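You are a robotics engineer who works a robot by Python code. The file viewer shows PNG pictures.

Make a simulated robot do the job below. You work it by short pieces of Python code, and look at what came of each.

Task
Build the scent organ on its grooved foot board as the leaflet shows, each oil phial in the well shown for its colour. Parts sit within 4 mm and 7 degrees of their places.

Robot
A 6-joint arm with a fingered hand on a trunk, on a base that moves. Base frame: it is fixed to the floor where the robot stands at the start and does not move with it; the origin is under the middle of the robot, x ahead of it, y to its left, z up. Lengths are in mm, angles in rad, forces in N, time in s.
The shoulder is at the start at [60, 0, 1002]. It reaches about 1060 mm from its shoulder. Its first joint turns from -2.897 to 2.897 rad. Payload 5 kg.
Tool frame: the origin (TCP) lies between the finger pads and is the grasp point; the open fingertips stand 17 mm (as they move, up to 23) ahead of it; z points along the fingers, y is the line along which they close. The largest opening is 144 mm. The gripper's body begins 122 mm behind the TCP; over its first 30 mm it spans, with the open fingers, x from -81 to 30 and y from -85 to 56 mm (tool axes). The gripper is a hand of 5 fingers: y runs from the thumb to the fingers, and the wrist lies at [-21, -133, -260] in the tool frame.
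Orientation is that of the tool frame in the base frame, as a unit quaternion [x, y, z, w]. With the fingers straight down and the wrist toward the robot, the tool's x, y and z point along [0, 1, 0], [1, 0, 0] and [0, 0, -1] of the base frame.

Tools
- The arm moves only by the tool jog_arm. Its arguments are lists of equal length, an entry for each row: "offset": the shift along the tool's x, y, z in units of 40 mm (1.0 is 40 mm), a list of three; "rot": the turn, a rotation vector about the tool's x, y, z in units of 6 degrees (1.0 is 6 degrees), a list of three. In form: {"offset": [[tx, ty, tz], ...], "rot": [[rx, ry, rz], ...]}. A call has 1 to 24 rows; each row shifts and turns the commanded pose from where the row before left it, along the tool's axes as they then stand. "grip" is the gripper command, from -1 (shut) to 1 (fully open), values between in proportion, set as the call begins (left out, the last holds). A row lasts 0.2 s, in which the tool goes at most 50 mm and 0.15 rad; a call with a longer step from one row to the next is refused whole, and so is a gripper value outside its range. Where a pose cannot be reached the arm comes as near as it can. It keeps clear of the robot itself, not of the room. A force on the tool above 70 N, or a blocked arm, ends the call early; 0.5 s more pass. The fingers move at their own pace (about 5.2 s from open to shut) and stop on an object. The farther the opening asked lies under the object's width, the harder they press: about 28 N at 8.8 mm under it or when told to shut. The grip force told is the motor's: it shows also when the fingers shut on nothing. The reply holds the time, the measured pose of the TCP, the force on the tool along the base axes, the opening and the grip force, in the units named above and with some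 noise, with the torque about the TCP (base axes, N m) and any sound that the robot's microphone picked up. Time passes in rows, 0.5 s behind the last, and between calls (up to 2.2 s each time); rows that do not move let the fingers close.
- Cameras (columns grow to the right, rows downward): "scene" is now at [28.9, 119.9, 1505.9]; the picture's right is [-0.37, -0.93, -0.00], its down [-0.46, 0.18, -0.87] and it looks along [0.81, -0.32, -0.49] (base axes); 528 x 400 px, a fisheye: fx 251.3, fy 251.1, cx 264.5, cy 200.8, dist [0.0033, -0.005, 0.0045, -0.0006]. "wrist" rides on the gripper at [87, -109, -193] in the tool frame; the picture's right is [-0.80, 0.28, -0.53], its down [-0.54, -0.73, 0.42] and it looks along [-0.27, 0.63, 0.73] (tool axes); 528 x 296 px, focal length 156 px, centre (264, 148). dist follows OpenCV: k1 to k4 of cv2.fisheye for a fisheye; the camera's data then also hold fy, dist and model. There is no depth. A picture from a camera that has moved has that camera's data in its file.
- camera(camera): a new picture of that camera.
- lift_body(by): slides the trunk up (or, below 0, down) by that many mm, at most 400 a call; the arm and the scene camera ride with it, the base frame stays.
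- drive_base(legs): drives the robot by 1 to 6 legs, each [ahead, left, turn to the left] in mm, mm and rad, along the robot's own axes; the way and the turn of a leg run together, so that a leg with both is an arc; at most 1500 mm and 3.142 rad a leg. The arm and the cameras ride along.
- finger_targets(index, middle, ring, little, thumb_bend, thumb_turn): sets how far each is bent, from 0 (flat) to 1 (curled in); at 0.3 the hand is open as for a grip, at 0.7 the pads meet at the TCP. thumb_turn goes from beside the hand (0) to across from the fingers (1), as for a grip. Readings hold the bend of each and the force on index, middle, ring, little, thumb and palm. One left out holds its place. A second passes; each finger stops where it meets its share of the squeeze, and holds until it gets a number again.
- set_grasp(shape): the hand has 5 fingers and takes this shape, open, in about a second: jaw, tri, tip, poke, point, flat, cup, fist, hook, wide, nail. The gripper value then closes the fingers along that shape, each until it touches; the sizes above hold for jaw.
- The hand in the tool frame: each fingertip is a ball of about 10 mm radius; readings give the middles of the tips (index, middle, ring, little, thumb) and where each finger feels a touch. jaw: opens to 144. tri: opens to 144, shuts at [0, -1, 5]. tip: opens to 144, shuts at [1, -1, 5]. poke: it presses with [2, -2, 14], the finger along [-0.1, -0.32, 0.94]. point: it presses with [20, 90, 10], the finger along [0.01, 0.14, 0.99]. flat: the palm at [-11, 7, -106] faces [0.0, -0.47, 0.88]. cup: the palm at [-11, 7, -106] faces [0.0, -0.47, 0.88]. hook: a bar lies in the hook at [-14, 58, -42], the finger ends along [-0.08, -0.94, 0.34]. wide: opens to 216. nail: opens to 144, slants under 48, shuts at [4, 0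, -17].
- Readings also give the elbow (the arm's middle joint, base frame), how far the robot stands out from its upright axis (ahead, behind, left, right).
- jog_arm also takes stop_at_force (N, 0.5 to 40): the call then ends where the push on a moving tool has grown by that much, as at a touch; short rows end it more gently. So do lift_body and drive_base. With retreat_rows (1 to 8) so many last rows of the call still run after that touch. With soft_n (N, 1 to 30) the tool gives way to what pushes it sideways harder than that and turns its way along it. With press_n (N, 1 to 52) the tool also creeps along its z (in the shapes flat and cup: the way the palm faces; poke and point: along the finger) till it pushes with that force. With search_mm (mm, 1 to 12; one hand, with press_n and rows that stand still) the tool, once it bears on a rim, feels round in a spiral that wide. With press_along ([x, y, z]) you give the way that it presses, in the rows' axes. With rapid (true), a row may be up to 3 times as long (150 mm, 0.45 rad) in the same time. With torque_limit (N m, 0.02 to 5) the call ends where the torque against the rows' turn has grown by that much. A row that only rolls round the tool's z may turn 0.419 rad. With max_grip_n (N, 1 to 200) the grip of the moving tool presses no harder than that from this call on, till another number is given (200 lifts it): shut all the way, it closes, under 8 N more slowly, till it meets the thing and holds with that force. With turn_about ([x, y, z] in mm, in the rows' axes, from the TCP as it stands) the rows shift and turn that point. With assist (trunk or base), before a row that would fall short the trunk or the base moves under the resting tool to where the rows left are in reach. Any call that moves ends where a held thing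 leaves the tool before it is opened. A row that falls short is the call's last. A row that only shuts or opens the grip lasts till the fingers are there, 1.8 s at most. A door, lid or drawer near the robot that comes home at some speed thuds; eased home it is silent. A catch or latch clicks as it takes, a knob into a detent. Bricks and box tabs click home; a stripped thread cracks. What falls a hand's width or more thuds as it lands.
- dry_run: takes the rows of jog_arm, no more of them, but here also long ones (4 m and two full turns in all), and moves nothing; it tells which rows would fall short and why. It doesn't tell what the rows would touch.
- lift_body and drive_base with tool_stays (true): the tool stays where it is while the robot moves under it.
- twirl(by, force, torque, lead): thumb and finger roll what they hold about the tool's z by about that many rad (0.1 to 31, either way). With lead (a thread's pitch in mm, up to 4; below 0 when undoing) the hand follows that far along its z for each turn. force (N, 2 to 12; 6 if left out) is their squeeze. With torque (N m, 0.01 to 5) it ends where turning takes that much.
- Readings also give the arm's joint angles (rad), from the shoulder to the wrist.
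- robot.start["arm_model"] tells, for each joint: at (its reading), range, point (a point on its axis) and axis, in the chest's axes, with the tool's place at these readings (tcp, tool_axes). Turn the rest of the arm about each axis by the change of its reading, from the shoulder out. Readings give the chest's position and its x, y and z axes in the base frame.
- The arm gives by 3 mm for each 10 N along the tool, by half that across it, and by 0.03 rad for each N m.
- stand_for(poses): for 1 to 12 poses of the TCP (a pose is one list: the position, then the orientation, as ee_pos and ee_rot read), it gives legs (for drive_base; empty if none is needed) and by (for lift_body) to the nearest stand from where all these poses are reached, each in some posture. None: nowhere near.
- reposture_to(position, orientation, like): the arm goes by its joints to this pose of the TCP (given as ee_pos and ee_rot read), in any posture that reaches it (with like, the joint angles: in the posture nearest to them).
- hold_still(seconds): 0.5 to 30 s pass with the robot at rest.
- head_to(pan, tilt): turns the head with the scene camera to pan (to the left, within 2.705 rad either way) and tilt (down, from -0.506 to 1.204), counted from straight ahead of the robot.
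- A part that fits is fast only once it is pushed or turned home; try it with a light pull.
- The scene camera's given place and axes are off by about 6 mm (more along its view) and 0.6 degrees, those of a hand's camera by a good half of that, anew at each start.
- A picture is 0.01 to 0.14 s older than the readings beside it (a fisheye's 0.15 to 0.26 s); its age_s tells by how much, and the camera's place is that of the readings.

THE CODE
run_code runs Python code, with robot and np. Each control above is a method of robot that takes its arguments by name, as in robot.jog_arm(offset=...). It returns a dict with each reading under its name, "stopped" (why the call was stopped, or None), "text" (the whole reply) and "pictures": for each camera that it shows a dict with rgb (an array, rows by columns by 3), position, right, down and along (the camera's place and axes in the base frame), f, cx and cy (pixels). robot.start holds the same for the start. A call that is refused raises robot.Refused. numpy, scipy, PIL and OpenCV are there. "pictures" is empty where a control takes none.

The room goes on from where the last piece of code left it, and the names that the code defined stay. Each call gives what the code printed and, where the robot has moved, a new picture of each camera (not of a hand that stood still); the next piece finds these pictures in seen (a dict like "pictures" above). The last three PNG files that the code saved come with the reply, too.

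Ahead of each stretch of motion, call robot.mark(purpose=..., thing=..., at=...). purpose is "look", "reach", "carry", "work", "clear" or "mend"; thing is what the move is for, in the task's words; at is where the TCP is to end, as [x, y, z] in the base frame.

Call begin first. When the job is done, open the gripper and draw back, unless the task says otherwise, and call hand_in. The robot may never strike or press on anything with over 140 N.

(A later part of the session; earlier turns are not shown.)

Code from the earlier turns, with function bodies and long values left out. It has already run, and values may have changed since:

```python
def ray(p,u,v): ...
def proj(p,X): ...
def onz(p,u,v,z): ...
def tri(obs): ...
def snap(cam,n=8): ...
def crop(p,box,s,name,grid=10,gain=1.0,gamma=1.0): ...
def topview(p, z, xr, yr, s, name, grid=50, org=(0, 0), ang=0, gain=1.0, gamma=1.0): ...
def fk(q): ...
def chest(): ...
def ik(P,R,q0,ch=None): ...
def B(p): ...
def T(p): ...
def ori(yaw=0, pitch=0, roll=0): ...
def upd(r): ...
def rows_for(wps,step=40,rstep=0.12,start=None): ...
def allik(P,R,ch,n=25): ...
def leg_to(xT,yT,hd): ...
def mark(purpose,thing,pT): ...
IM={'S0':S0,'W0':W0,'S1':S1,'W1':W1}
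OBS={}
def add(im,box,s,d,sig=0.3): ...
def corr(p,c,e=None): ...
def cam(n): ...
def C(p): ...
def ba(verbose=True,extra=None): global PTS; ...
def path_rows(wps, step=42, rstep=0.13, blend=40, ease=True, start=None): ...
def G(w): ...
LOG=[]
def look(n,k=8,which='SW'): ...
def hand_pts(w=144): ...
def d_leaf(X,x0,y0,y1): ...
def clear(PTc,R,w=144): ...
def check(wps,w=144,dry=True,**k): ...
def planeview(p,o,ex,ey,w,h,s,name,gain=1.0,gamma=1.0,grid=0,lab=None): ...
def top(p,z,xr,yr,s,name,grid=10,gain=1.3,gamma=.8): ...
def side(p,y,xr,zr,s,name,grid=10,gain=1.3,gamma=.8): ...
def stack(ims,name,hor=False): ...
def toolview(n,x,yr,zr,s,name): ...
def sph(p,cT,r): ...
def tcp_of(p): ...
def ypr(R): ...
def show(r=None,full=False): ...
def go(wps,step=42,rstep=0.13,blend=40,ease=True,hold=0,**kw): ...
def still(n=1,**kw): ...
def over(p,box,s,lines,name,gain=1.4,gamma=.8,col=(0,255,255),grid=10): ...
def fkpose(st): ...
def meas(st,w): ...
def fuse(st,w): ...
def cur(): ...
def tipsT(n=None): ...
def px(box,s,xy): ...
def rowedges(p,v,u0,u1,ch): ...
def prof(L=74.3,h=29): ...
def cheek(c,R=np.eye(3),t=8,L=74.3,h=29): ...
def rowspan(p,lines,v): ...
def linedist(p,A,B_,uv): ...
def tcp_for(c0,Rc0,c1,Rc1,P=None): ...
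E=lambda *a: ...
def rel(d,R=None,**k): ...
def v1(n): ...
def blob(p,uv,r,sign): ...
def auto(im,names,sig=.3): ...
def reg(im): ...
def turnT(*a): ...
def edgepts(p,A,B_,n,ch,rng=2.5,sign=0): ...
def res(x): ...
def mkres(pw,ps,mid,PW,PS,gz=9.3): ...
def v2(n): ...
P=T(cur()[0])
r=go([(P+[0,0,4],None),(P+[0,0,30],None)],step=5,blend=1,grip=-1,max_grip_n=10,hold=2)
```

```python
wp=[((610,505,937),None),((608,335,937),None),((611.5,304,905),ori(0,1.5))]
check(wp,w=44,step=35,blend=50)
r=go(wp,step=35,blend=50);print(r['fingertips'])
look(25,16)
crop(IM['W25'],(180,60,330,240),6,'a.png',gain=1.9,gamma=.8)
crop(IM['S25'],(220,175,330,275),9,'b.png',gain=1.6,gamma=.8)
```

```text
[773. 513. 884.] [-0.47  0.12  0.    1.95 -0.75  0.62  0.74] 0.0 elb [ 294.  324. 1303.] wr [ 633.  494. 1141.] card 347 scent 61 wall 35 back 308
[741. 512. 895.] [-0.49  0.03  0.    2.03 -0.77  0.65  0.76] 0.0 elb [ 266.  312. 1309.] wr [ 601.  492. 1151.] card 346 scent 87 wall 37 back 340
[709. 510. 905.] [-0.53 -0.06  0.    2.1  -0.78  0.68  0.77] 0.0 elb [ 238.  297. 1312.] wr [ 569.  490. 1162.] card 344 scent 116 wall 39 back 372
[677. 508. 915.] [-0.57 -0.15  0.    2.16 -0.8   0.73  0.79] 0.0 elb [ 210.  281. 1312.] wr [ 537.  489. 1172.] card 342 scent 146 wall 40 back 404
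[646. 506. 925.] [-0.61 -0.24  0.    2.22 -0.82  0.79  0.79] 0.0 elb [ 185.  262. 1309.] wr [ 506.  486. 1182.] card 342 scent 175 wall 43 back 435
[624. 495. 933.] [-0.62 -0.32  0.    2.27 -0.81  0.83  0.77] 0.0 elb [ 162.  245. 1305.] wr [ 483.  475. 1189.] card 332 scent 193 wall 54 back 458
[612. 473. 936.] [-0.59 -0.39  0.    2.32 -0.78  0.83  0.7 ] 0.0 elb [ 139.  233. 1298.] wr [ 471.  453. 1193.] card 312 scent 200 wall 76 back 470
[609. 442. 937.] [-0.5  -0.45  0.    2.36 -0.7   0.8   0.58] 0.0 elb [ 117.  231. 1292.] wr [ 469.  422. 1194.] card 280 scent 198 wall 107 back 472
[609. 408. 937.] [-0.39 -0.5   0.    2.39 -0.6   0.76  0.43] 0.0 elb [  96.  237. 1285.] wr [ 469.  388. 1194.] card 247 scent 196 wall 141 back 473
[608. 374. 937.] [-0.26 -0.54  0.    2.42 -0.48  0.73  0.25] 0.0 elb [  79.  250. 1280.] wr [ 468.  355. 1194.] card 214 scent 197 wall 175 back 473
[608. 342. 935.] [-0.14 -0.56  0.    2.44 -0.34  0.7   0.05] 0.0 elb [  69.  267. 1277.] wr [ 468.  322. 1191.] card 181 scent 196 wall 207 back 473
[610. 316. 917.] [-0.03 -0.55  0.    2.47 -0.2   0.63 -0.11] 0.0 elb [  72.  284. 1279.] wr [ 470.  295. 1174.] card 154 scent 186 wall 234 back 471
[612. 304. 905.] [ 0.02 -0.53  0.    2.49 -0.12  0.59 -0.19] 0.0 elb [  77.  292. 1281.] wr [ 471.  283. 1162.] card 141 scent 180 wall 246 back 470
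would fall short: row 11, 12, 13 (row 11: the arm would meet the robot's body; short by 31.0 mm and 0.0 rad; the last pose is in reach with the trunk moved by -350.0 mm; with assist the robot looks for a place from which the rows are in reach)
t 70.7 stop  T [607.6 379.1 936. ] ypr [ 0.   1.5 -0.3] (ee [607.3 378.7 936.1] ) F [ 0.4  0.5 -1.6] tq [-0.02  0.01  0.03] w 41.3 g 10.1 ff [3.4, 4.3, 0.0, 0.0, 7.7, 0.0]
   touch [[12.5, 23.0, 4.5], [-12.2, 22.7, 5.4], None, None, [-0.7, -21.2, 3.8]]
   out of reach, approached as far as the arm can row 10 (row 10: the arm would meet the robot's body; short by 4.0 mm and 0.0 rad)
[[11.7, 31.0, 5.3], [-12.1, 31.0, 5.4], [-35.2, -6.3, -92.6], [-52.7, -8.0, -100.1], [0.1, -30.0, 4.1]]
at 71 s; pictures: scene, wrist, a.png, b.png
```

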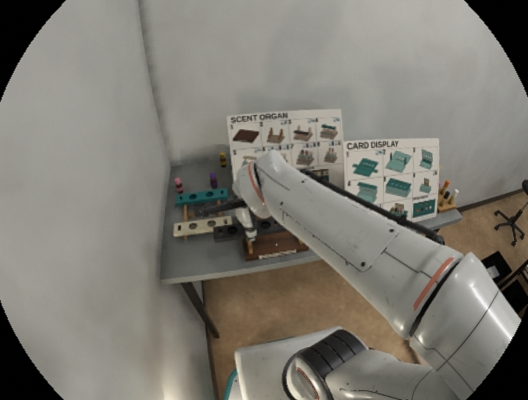

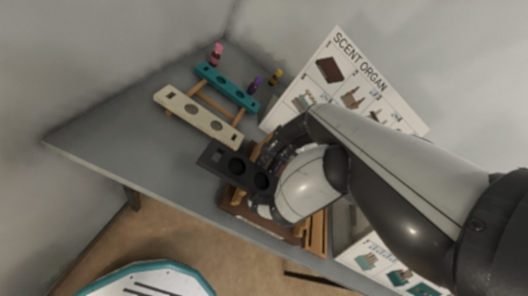

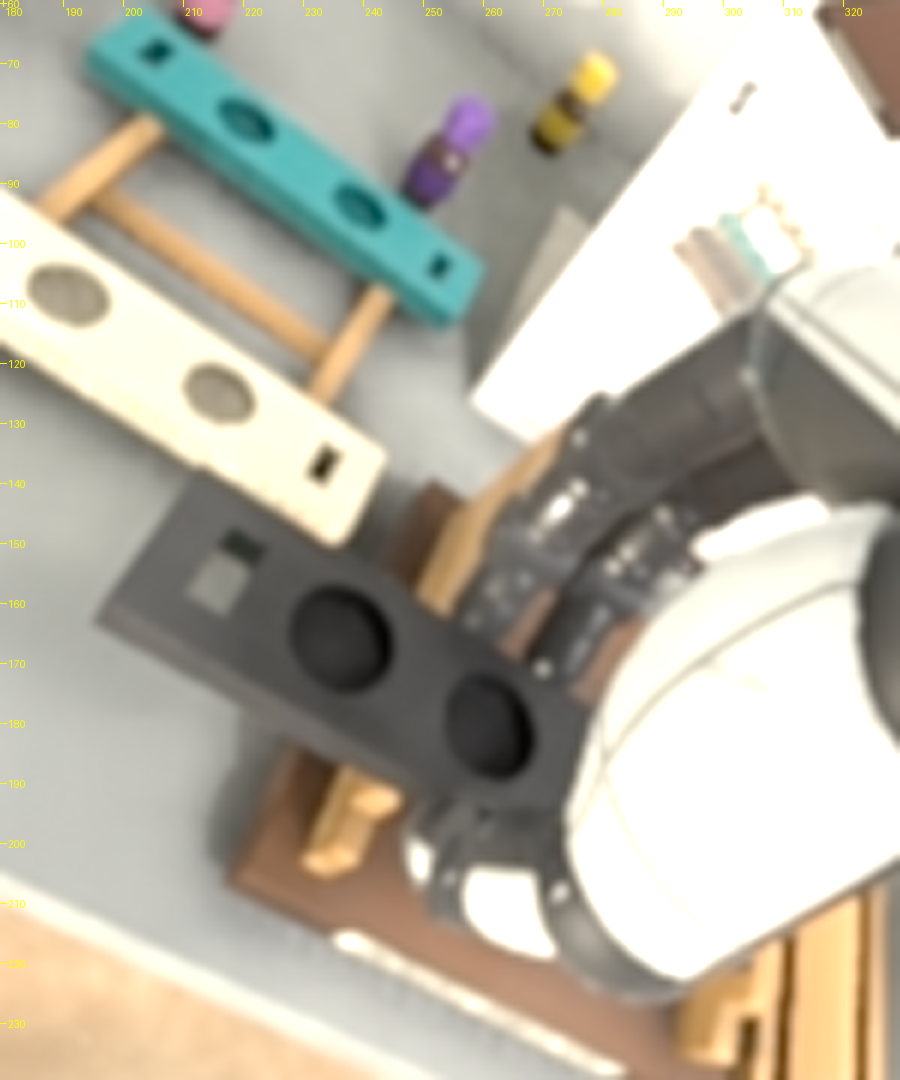

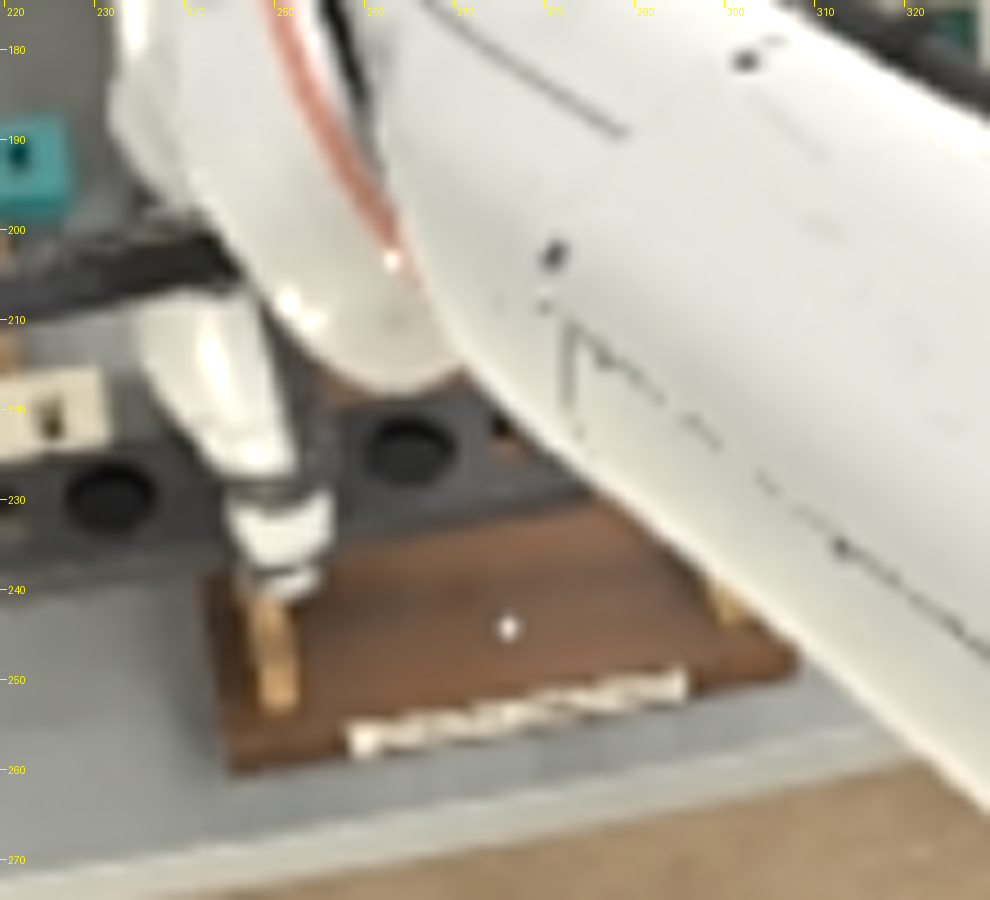

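```python
def dry(wps,step=15,rstep=.1):
    off,rot=rows_for([(B(w[0]),w[1]) for w in wps],step=step,rstep=rstep)
    t=robot.dry_run(offset=off,rot=rot)['text'].split('\n')[0]; return t
def go(wps,step=42,rstep=0.13,blend=40,ease=True,hold=0,**kw):
    off,rot,poses=path_rows(wps,step,rstep,blend,ease)
    t=robot.dry_run(offset=off,rot=rot)['text'].split('\n')[0]
    if not t.startswith('every row'): raise RuntimeError(t)
    off+= [[0,0,0]]*hold; rot+=[[0,0,0]]*hold
    r=upd(robot.jog_arm(offset=off,rot=rot,**kw)); show(r); LOG.append({k:v for k,v in r.items() if k!='pictures'})
    return r
t=dry([((612,384,905),None),((613,384,874),None),((613,376,874),None),((610,376,895),None)]);print(t)
if t.startswith('every'):
    r=upd(robot.drive_base(legs=[[0,-80,0]],stop_at_force=5));show(r);print(T(r['chest position']),r['chest axes'])
    r=go([((611.5,304,903),ori(0,1.5))],step=12)
    look(26,16)
    crop(IM['W26'],(180,60,330,240),6,'a.png',gain=1.5,gamma=.8)
    crop(IM['S26'],(180,175,300,275),9,'b.png',gain=1.6,gamma=.8)
```

```text
every row is in reach
t 72.8 stop  T [607.9 300.6 936.4] ypr [ 0.   1.6 -0.2] (ee [608.  301.  936.8] ) F [ 0.5 -0.2 -0.7] tq [ 0.04 -0.01 -0.01] w 41.3 g 10.1 ff [3.3, 4.3, 0.0, 0.1, 7.8, 0.0]
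   touch [[11.9, 22.6, 4.8], [-12.0, 23.1, 4.4], None, None, [0.1, -20.9, 4.2]]
[160.966 209.125 956.4  ] [[0.9687, -0.2483, 0.0], [0.2483, 0.9687, -0.0001], [0.0, 0.0001, 1.0]]
t 74.1 stop  T [611.4 304.5 902.3] ypr [ 0.1  1.5 -0.3] (ee [612.2 304.2 902.2] ) F [0.2 0.1 0.3] tq [ 0.    0.02 -0.02] w 41.3 g 10.1 ff [3.3, 4.3, 0.0, 0.0, 7.8, 0.1]
   touch [[11.6, 22.8, 4.9], [-12.0, 23.3, 4.5], None, None, [0.8, -21.3, 3.8]]
at 74 s; pictures: scene, wrist, a.png, b.png
```

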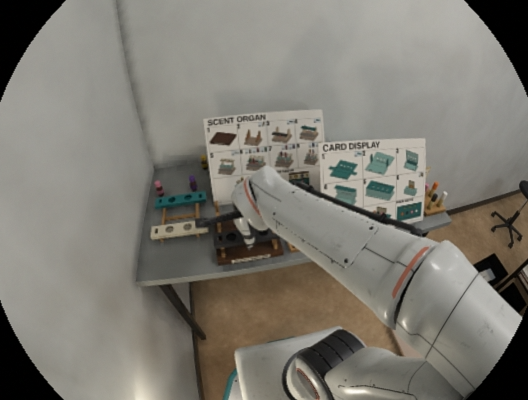

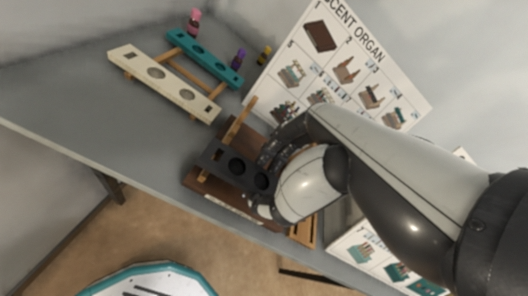

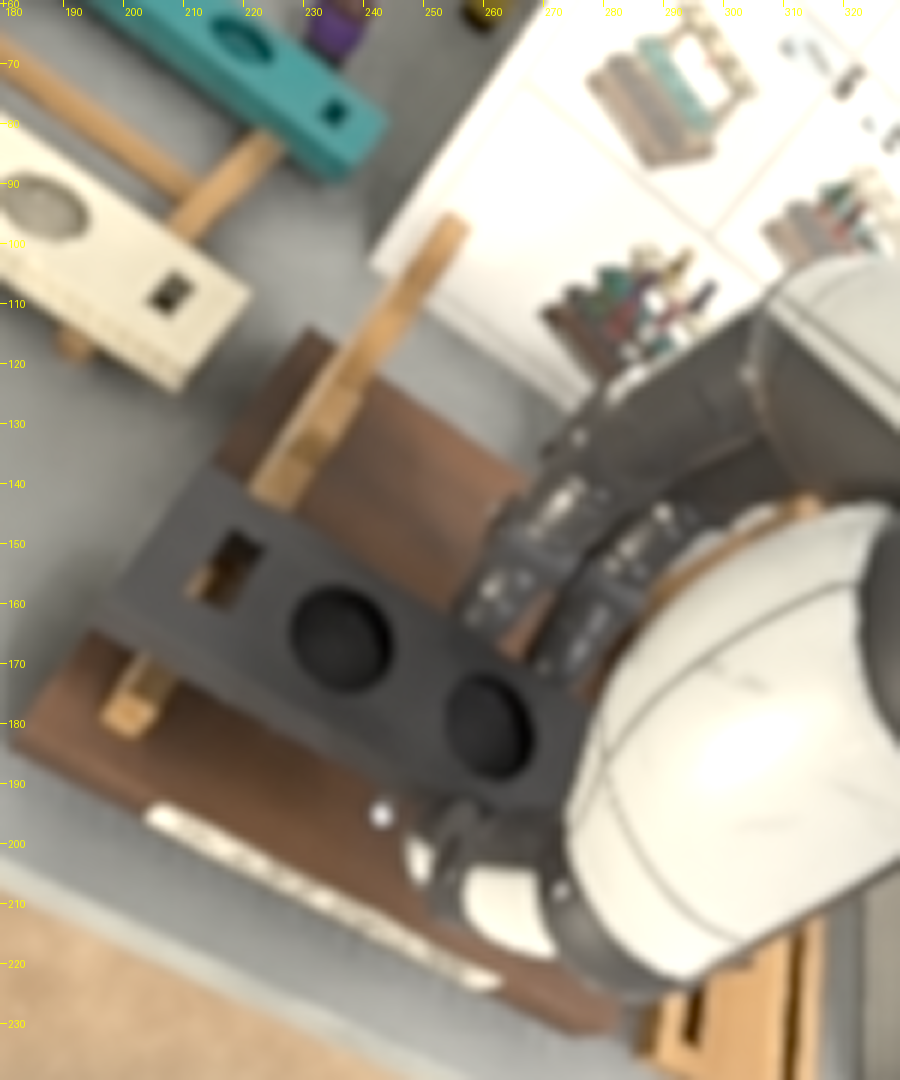

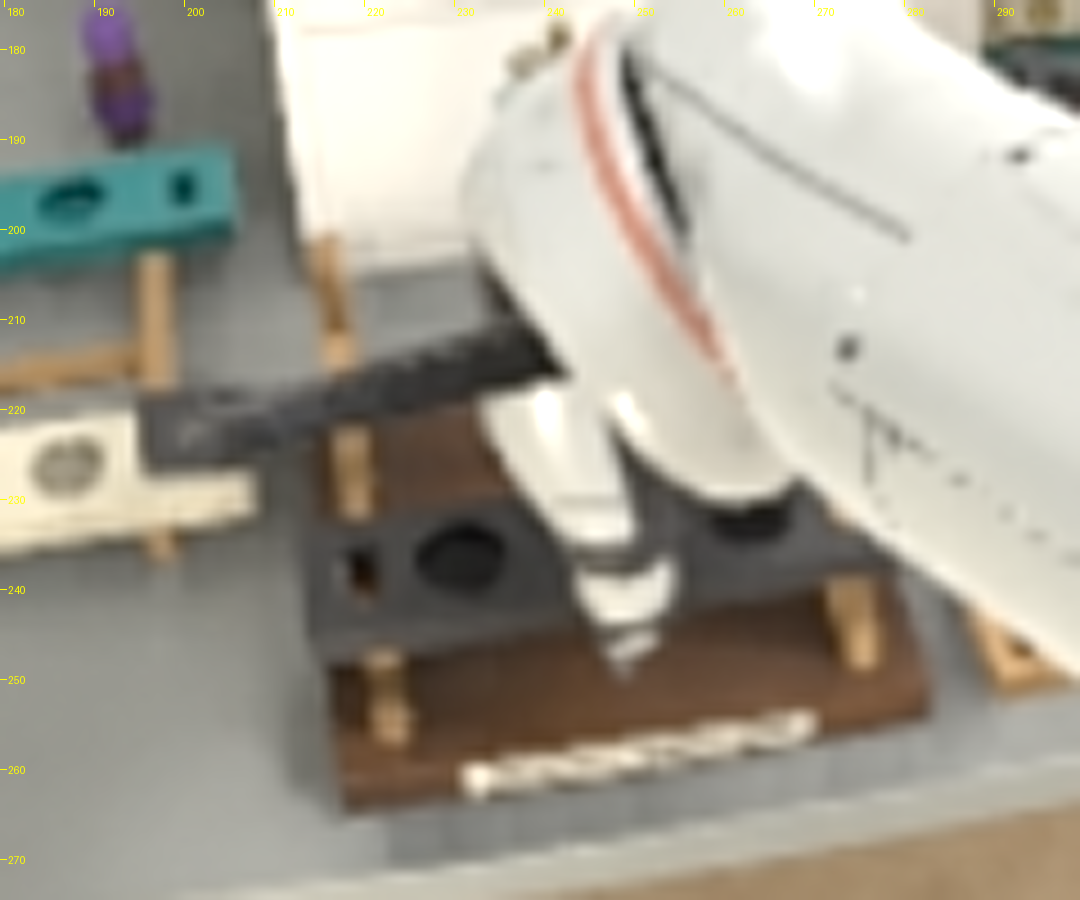

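```python
auto('W25',['cSR','cSL','tSL','tSR']);reg('W25');auto('W26',['sF','cSR','cSL','tSL','tSR']);reg('W26');auto('S26',['cSL','tSL','tSR']);reg('S26')
a=top(cam('W26'),899,(575,650),(280,410),7,None,gain=2.2)
b=top(cam('S26'),899,(575,650),(200,410),7*130/210,None,gain=2.2)
stack([a,b.resize((a.width,b.height))],'a.png')
stack([top(cam('W25'),878,(575,640),(360,400),7,None,gain=1.2),top(cam('W25'),864,(575,640),(360,400),7,None,gain=1.2),top(cam('W26'),864,(575,640),(360,400),7,None,gain=1.2),top(cam('W25'),864,(575,640),(210,250),7,None,gain=1.2)],'b.png',True)
stack([side(cam('W22'),383.5,(650,760),(835,950),6,None),side(cam('W20'),233.3,(650,760),(835,950),6,None)],'c.png',True)
```

```text
W25 cSR [-0.9   1.09]; W25 cSL [-1.25  0.79]; W25 tSL [-0.15 -0.18]; W25 tSR [-0.23 -0.38]; 
W26 sF [0.47 1.34]; W26 cSR [-0.11  1.23]; W26 cSL [-0.39  0.91]; W26 tSL [0.8  0.24]; W26 tSR [0.65 0.03]; 
S26 cSL [0.01 0.64]; S26 tSL [ 0.45 -0.67]; S26 tSR [0.09 0.17];
at 74 s; pictures: a.png, b.png, c.png
```

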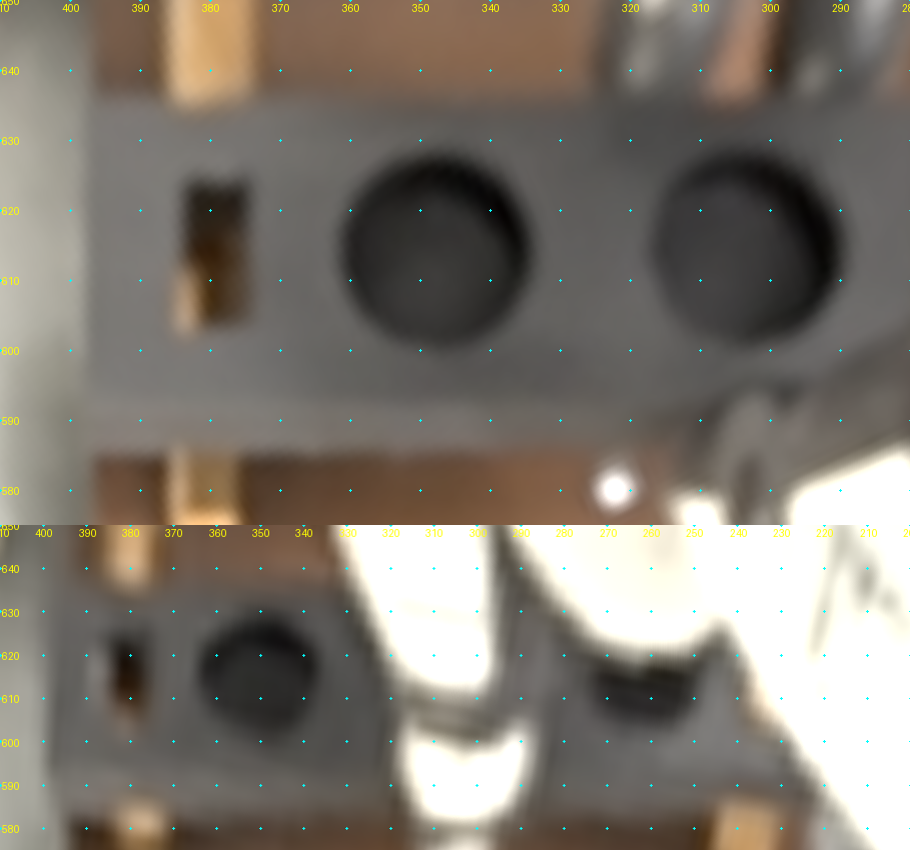

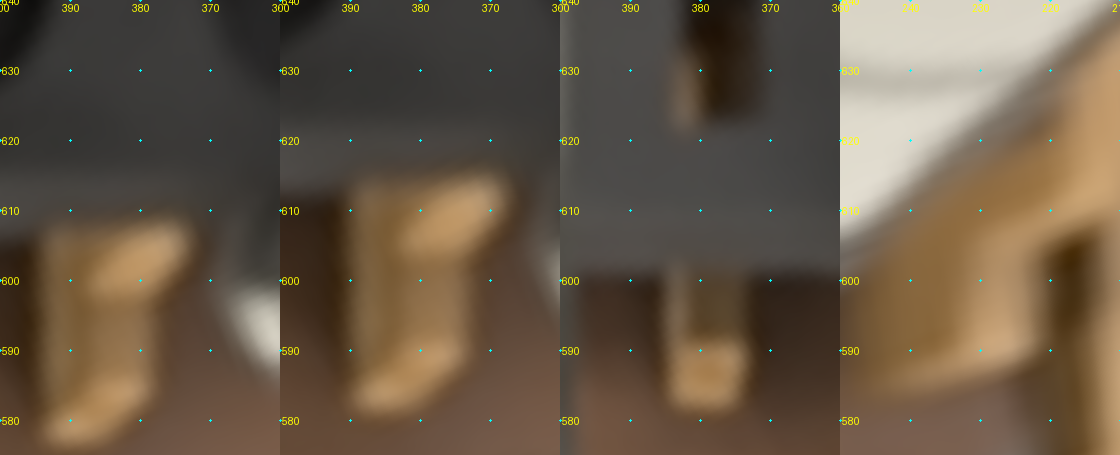

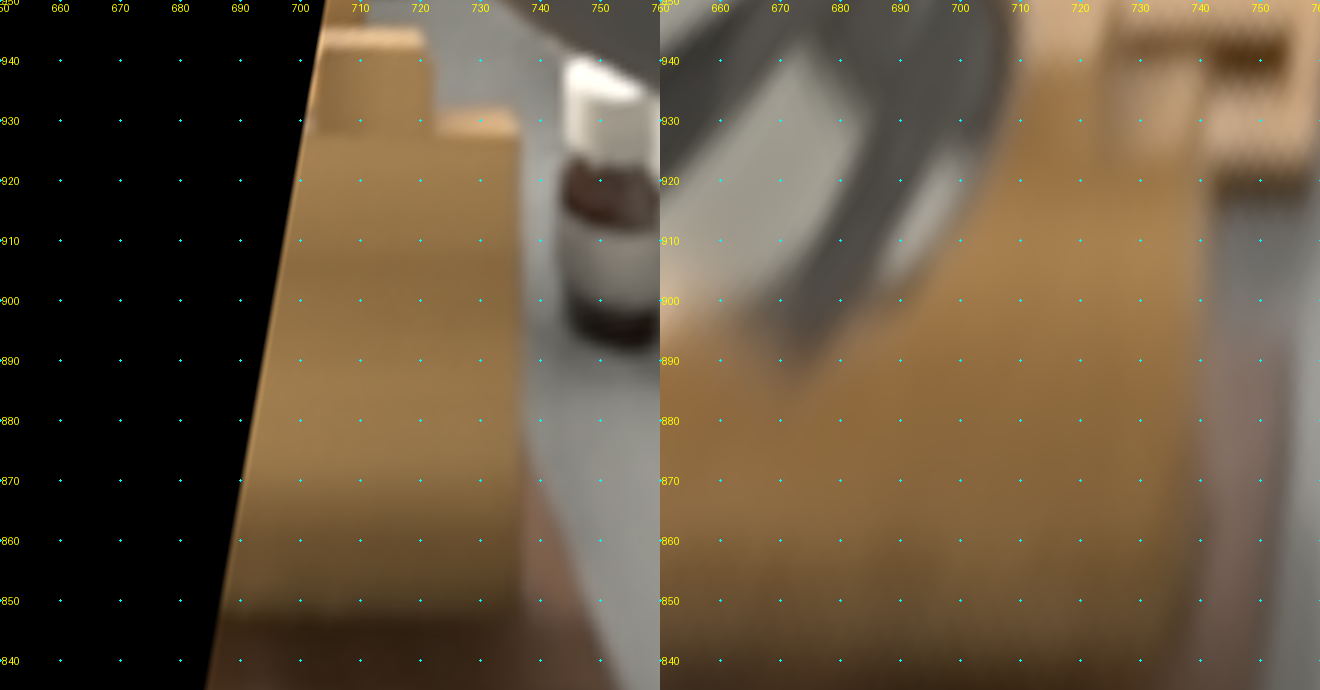

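```python
for k in list(OBS):
    if k[0] in('W25','W26','S26') and k[1][0] in 'ct': OBS[(k[0],k[1]+'b')]=OBS.pop(k)
P=T(cur()[0])
r=go([(P+[1.1,0,-3],None),(P+[1.1,0,-28],None)],step=2,blend=1,ease=False,stop_at_force=3,hold=2);print(r['fingertips'])
def v3(n):
    look(n,12)
    crop(IM['W%s'%n],(180,110,300,230),7,'a.png',gain=1.7,gamma=.8)
    crop(IM['S%s'%n],(200,190,300,275),9,'b.png',gain=1.7,gamma=.8)
v3(27)
```

```text
t 77.3 stop stopped in row 14: the force on the tool changed by as much as was asked; the commanded pose now lies on the row's line, as far along as the tool got T [611.5 302.9 881.4] ypr [ 0.   1.5 -0.2] (ee [612.2 302.7 882.2] ) F [ 0.5  0.3 -0.7] tq [0.01 0.   0.01] w 40.1 g 9.3 ff [4.2, 4.3, 0.1, 0.1, 8.8, 0.0]
   touch [[11.9, 23.4, 5.0], [-12.2, 22.6, 5.4], None, None, [-0.1, -21.4, 3.9]]
[[11.7, 31.0, 5.3], [-12.1, 31.0, 5.4], [-35.2, -6.3, -92.6], [-52.7, -8.0, -100.1], [0.1, -30.0, 4.1]]
at 77 s; pictures: scene, wrist, a.png, b.png
```

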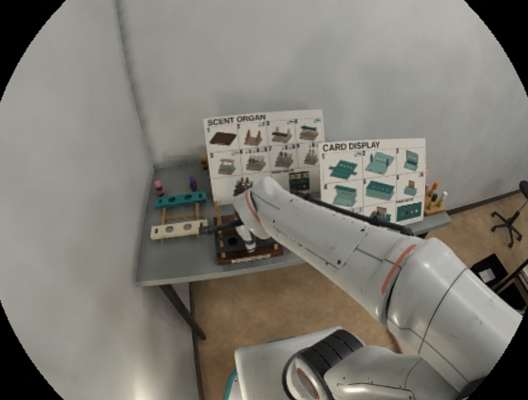

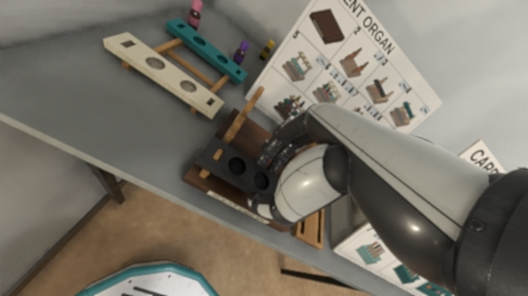

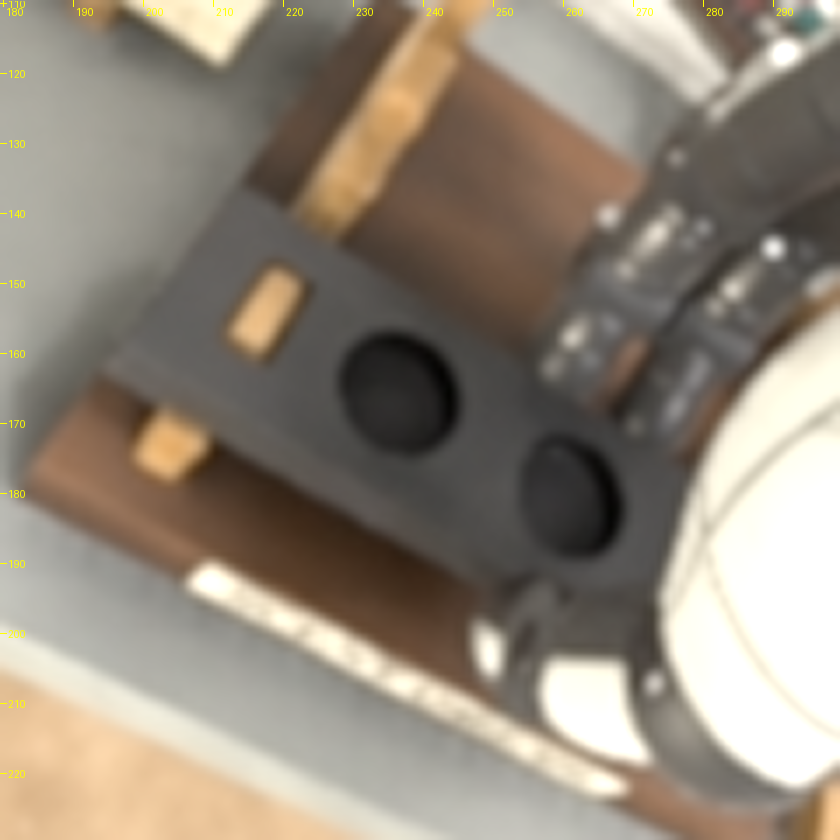

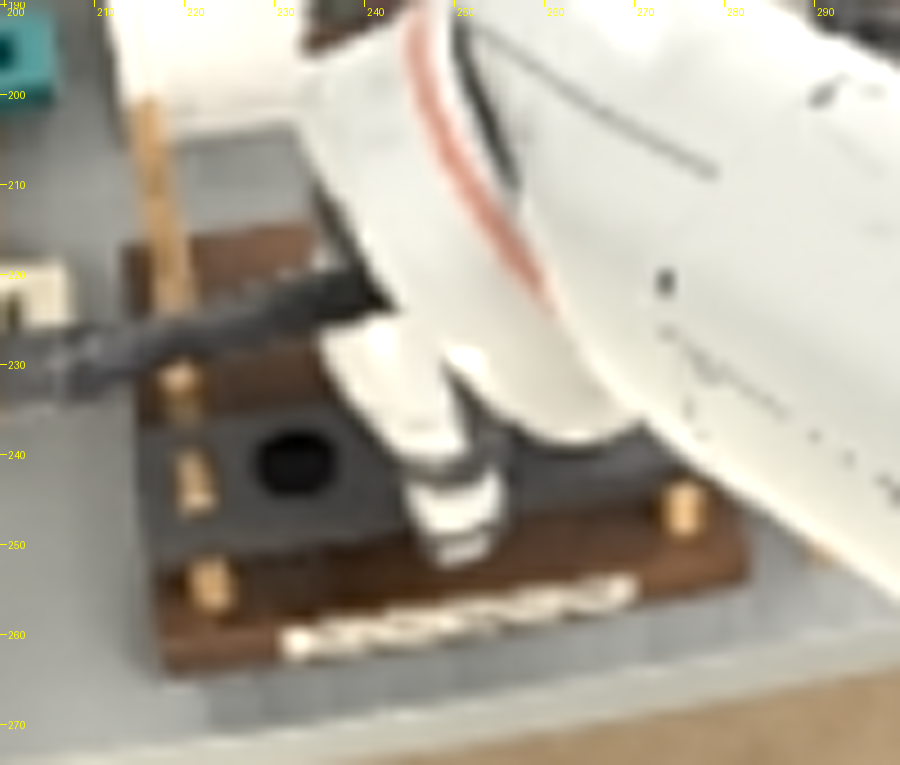

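```python
mark('clear','black shelf',[615,305,950])
r=still(1,grip=G(53))
mark('reach','teal shelf',[859,514,845])
wp=[((613,306,945),None),((680,400,975),None),((820,514,935),None),((858.8,514.4,878),ori(0,1.3))]
check(wp,w=54,blend=40)
r=go(wp,blend=40)
look(28,12)
crop(IM['W28'],(140,60,400,296),4,'a.png',gain=1.5,gamma=.8)
crop(IM['S28'],(140,160,310,280),6,'b.png',gain=1.6,gamma=.8)
```

```text
t 78.8 stop  T [611.9 303.6 881.2] ypr [ 0.   1.6 -0.3] (ee [612.2 303.1 881.7] ) F [-0.  -0.1 -0.1] tq [ 0.02 -0.01 -0.01] w 52.7 g 0.0 ff [0.0, 0.1, 0.1, 0.0, 0.0, 0.0]
[612. 304. 901.] [-0.29 -0.48  0.    2.47 -0.52  0.62  0.39] 0.0 elb [  97.  173. 1288.] wr [ 472.  284. 1158.] card 142 scent 173 wall 245 back 469
[616. 310. 936.] [-0.31 -0.5   0.    2.39 -0.52  0.73  0.33] 0.0 elb [  93.  169. 1286.] wr [ 476.  290. 1193.] card 149 scent 185 wall 239 back 465
[633. 334. 954.] [-0.37 -0.43  0.    2.3  -0.58  0.78  0.39] 0.0 elb [ 116.  169. 1294.] wr [ 493.  314. 1210.] card 172 scent 179 wall 215 back 449
[655. 365. 964.] [-0.43 -0.34  0.    2.2  -0.64  0.81  0.47] 0.0 elb [ 148.  176. 1303.] wr [ 515.  345. 1220.] card 202 scent 165 wall 184 back 426
[679. 395. 970.] [-0.48 -0.24  0.    2.11 -0.68  0.83  0.53] 0.0 elb [ 181.  189. 1309.] wr [ 539.  375. 1227.] card 231 scent 147 wall 154 back 403
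[707. 422. 967.] [-0.51 -0.13  0.    2.01 -0.7   0.83  0.57] 0.0 elb [ 215.  206. 1312.] wr [ 566.  402. 1224.] card 255 scent 122 wall 127 back 375
[737. 446. 959.] [-0.52 -0.02  0.    1.92 -0.72  0.82  0.61] 0.0 elb [ 249.  226. 1311.] wr [ 596.  426. 1215.] card 280 scent 95 wall 103 back 345
[767. 471. 950.] [-0.54  0.09  0.    1.81 -0.73  0.82  0.63] 0.0 elb [ 282.  246. 1305.] wr [ 627.  451. 1207.] card 305 scent 72 wall 78 back 315
[797. 495. 941.] [-0.55  0.2   0.    1.7  -0.74  0.83  0.64] 0.0 elb [ 314.  267. 1295.] wr [ 657.  475. 1198.] card 329 scent 53 wall 54 back 285
[824. 511. 924.] [-0.55  0.3   0.    1.61 -0.74  0.82  0.65] 0.0 elb [ 343.  284. 1282.] wr [ 684.  491. 1181.] card 346 scent 42 wall 38 back 257
[848. 514. 894.] [-0.53  0.38  0.    1.57 -0.74  0.76  0.67] 0.0 elb [ 367.  295. 1269.] wr [ 708.  493. 1151.] card 353 scent 37 wall 35 back 234
[859. 514. 878.] [-0.52  0.43  0.    1.55 -0.73  0.74  0.68] 0.0 elb [ 379.  299. 1262.] wr [ 720.  493. 1135.] card 356 scent 35 wall 36 back 222
every row is in reach
t 82.3 stop  T [859.8 514.9 878.8] ypr [-0.1  1.1  0.2] (ee [859.7 514.5 878.5] ) F [-0.3  0.1 -0.5] tq [0.01 0.   0.02] w 52.8 g 0.0 ff [0.0, 0.0, 0.0, 0.1, 0.0, 0.1]
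at 82 s; pictures: scene, wrist, a.png, b.png
```

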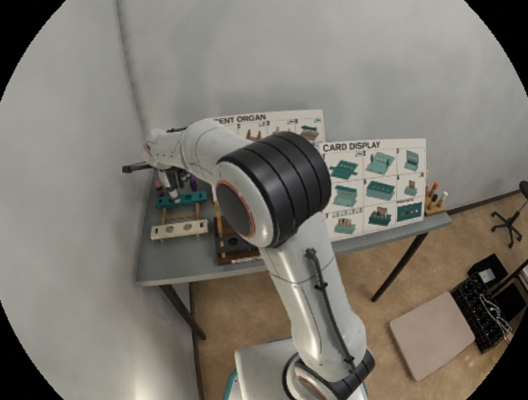

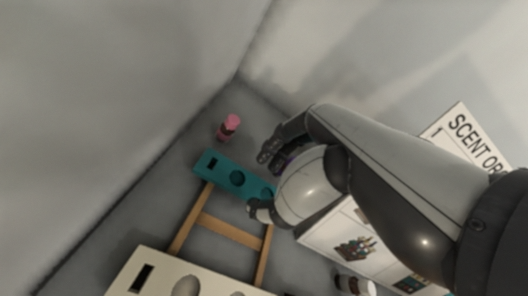

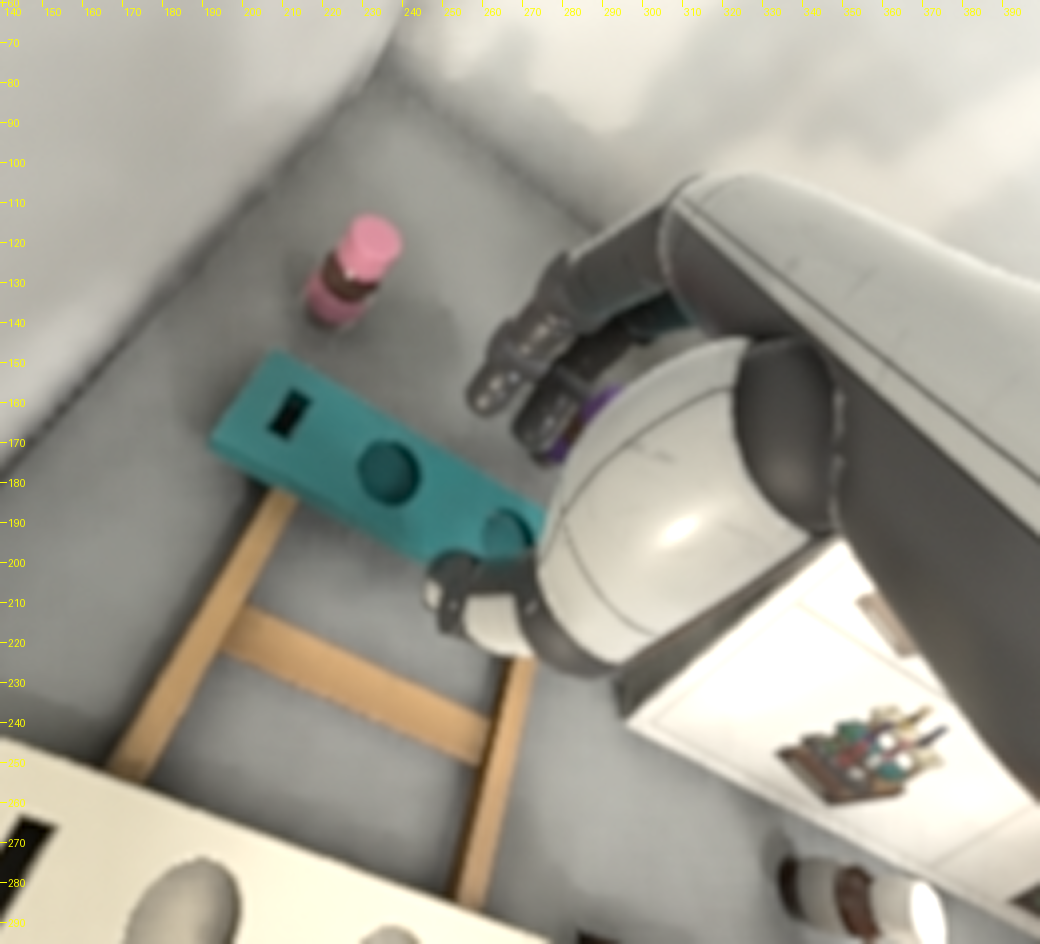

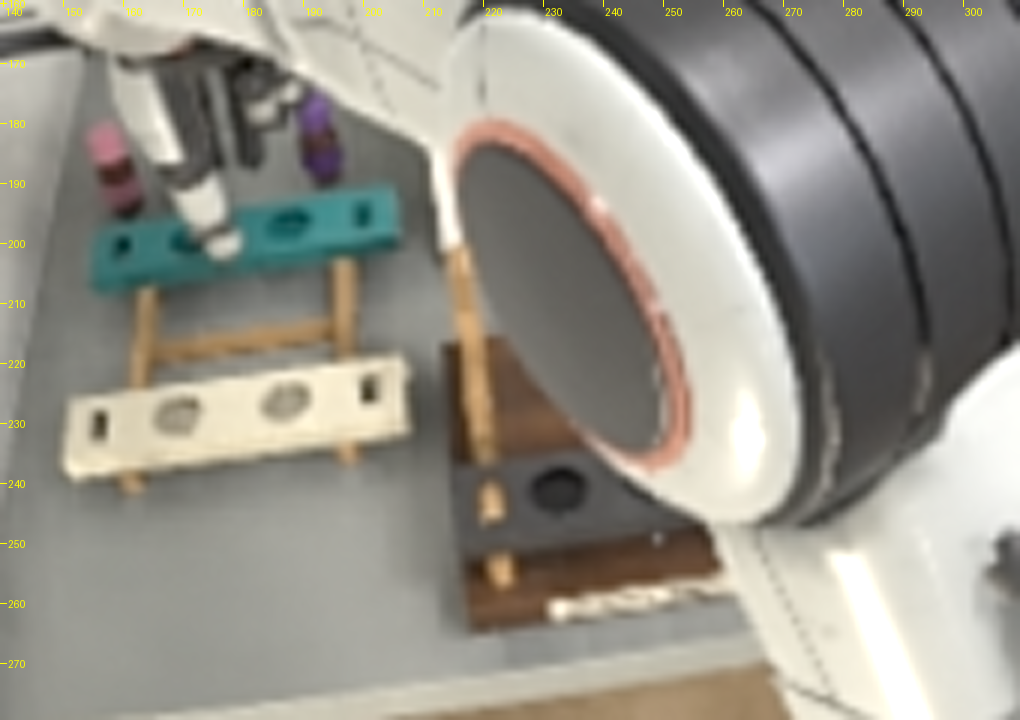

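```python
p=C(IM['W28']);print([T(onz(p,*px((140,60),4,q),847)) for q in[(289,415),(389,473)]])
p=C(IM['S28']);print([T(onz(p,*px((140,160),6,q),847)) for q in[(122,246),(364,215),(99,425),(370,390)]])
r=go([((858.7,514.4,872),ori(0,1.3)),((858.7,514.4,846.5),ori(0,1.3))],step=5,blend=3,ease=False,stop_at_force=2.5)
if not r['stopped']:
    r=still(3,grip=-1,max_grip_n=10); Pg=T(cur()[0]); look(29,8,'W')
    if min(r['finger forces'][0],r['finger forces'][1])>1.5:
        mark('carry','teal shelf onto the middle step',[662,303.5,909])
        r=go([(Pg+[0,0,40],None),((790,514,935),None),((640,505,967),None),((640,335,967),None),((661.5,303.8,930),ori(0,1.3))],step=35,blend=40);print(r['fingertips'])
        look(30,16)
        stack([crop(IM[n],(180,110,300,230),5,'/tmp/t.bmp',gain=1.6,gamma=.8) for n in('W29','W30')],'a.png',True)
        crop(IM['S30'],(200,180,300,275),9,'b.png',gain=1.7,gamma=.8)
```

```text
[array([859.46 , 589.116, 847.   ]), array([859.374, 544.141, 847.   ])]
[array([863.013, 589.106, 847.   ]), array([859.499, 438.568, 847.   ]), array([722.382, 589.233, 847.   ]), array([721.265, 438.312, 847.   ])]
t 84.1 stop  T [857.7 513.8 846.5] ypr [-0.1  1.1  0.2] (ee [856.7 513.9 847.1] ) F [ 0.1 -0.1  0.2] tq [-0.02 -0.01  0.04] w 52.8 g 0.0 ff [0.1, 0.0, 0.0, 0.0, 0.0, 0.1]
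t 86.0 stop  T [857.8 513.7 846.9] ypr [-0.1  1.2  0.2] (ee [856.8 513.9 847.6] ) F [-0.   0.3  0.3] tq [ 0.   -0.01  0.  ] w 38.4 g 10.3 ff [4.9, 5.6, 0.0, 0.1, 10.1, 0.0]
   touch [[13.3, 21.8, 6.5], [-11.8, 22.3, 5.4], None, None, [0.3, -22.3, 3.9]]
t 90.5 stop  T [659.9 304.  928.5] ypr [ 0.   1.3 -0. ] (ee [659.6 303.8 929. ] ) F [-0.1 -0.2  0.4] tq [-0.02 -0.    0.01] w 38.1 g 10.4 ff [4.4, 5.5, 0.0, 0.1, 10.1, 0.1]
   touch [[12.1, 22.0, 5.4], [-12.2, 22.5, 5.9], None, None, [0.1, -22.2, 4.0]]
[[10.7, 29.9, 5.3], [-12.7, 30.3, 6.1], [-35.5, -5.2, -93.4], [-51.9, -8.5, -99.6], [-0.1, -31.4, 4.0]]
at 90 s; pictures: scene, wrist, a.png, b.png
```

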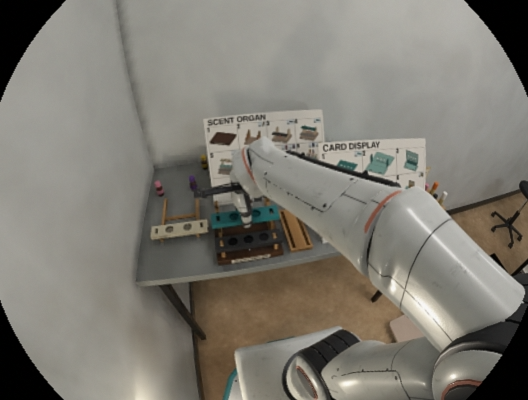

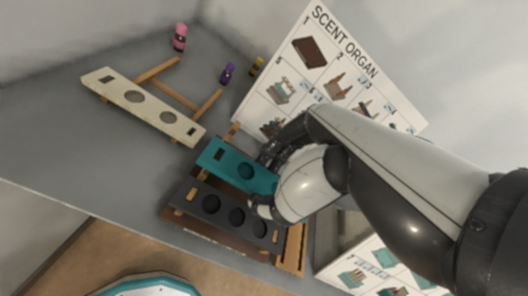

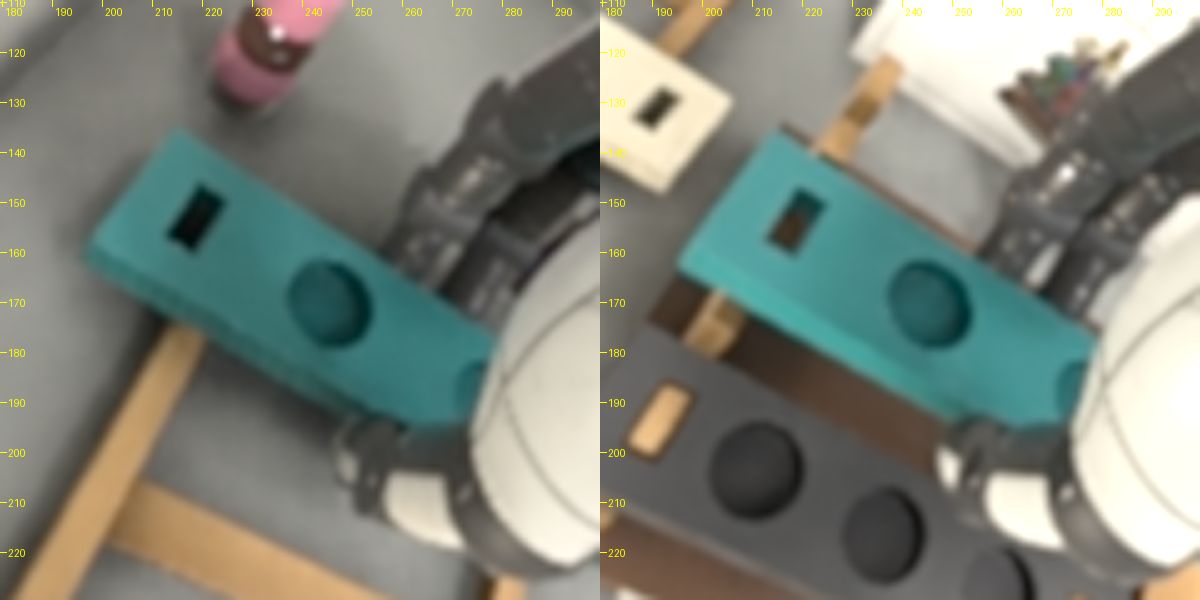

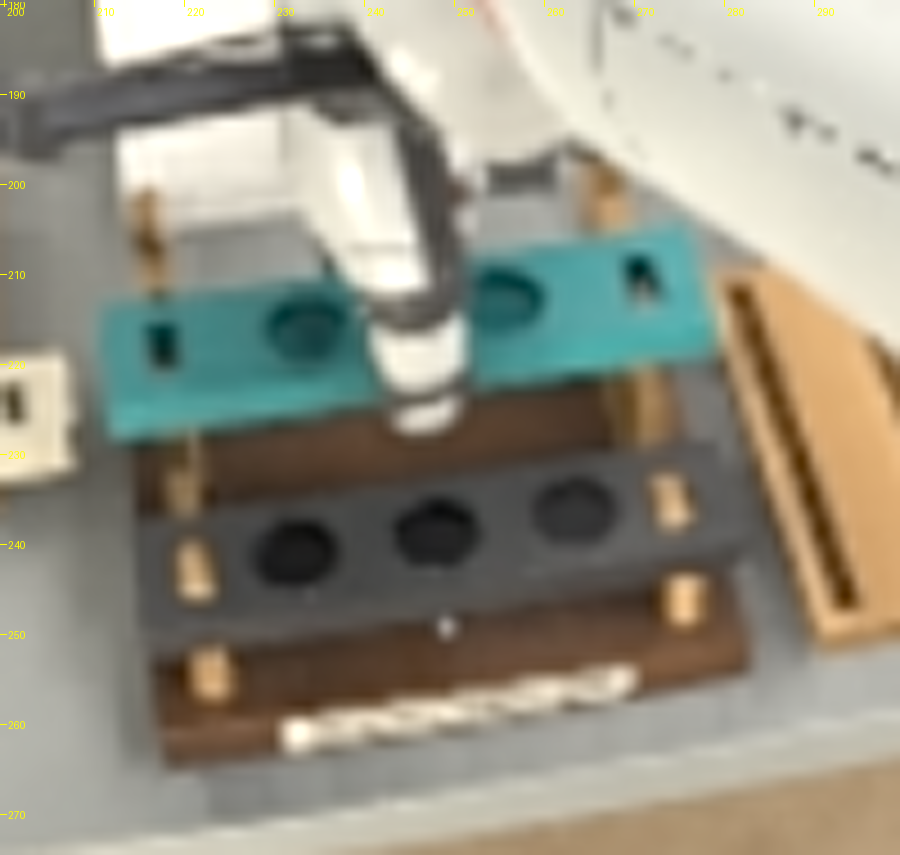

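```python
def W_(n,box,s,q,z): return T(onz(C(IM[n]),*px(box,s,q),z)).round(1)
for zt in(927,929):
    print('S teal',[W_('S30',(200,180),9,q,zt) for q in[(163,345),(643,279)]],'W teal',[W_('W30',(180,110),5,q,zt) for q in[(197,221),(330,305)]])
print('S black',[W_('S30',(200,180),9,q,879.5) for q in[(195,570),(672,501)]],[W_('S30',(200,180),9,q,878) for q in[(296,553),(436,532),(574,512)]])
print('W black',W_('W30',(180,110),5,(59,420),879.5),[W_('W30',(180,110),5,q,878) for q in[(156,470),(283,535)]])
stack([top(cam('W30'),927.5,(625,700),(260,410),6,None,gain=1.5),top(cam('W30'),878,(575,650),(260,410),6,None,gain=2)],'a.png')
```

```text
S teal [array([664.9, 378.5, 927. ]), array([663.5, 227.6, 927. ])] W teal [array([661.5, 377.6, 927. ]), array([660.6, 332.6, 927. ])]
S teal [array([663.1, 378.3, 929. ]), array([661.7, 228.1, 929. ])] W teal [array([660.3, 377.7, 929. ]), array([659.4, 333.2, 929. ])]
S black [array([613.3, 379. , 879.5]), array([611.6, 228.9, 879.5])] [array([615.3, 347.3, 878. ]), array([615.3, 303.3, 878. ]), array([614.7, 259.6, 878. ])]
W black [612.2 378.2 879.5] [array([612.3, 347.1, 878. ]), array([612. , 302.9, 878. ])]
at 90 s; pictures: a.png
```

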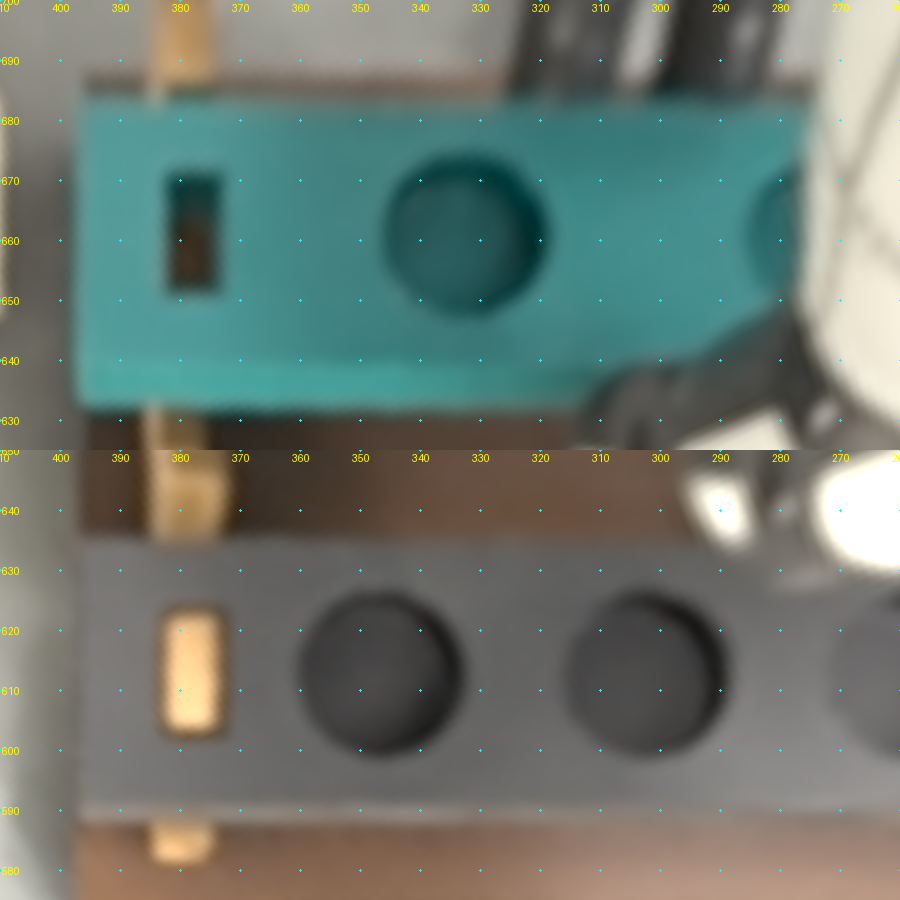

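```python
P=T(cur()[0])
r=go([(P+[1.3,0.3,-2],None),(P+[1.3,0.3,-25],None)],step=2,blend=1,ease=False,stop_at_force=3,hold=2);print(r['fingertips'])
v3(31)
```

```text
t 93.5 stop stopped in row 13: the force on the tool changed by as much as was asked; the commanded pose now lies on the row's line, as far along as the tool got T [664.  304.8 908.9] ypr [ 0.1  1.2 -0.1] (ee [663.3 305.  909.6] ) F [ 0.6  0.1 -0.1] tq [-0.03  0.01  0.02] w 38.1 g 9.8 ff [4.0, 5.4, 0.0, 0.0, 9.5, 0.0]
   touch [[11.9, 21.7, 5.0], [-12.5, 21.1, 6.6], None, None, [0.2, -22.4, 5.3]]
[[11.9, 29.4, 4.8], [-11.9, 28.9, 6.5], [-35.5, -5.2, -93.4], [-51.9, -8.5, -99.6], [-0.1, -31.4, 4.3]]
at 94 s; pictures: scene, wrist, a.png, b.png
```

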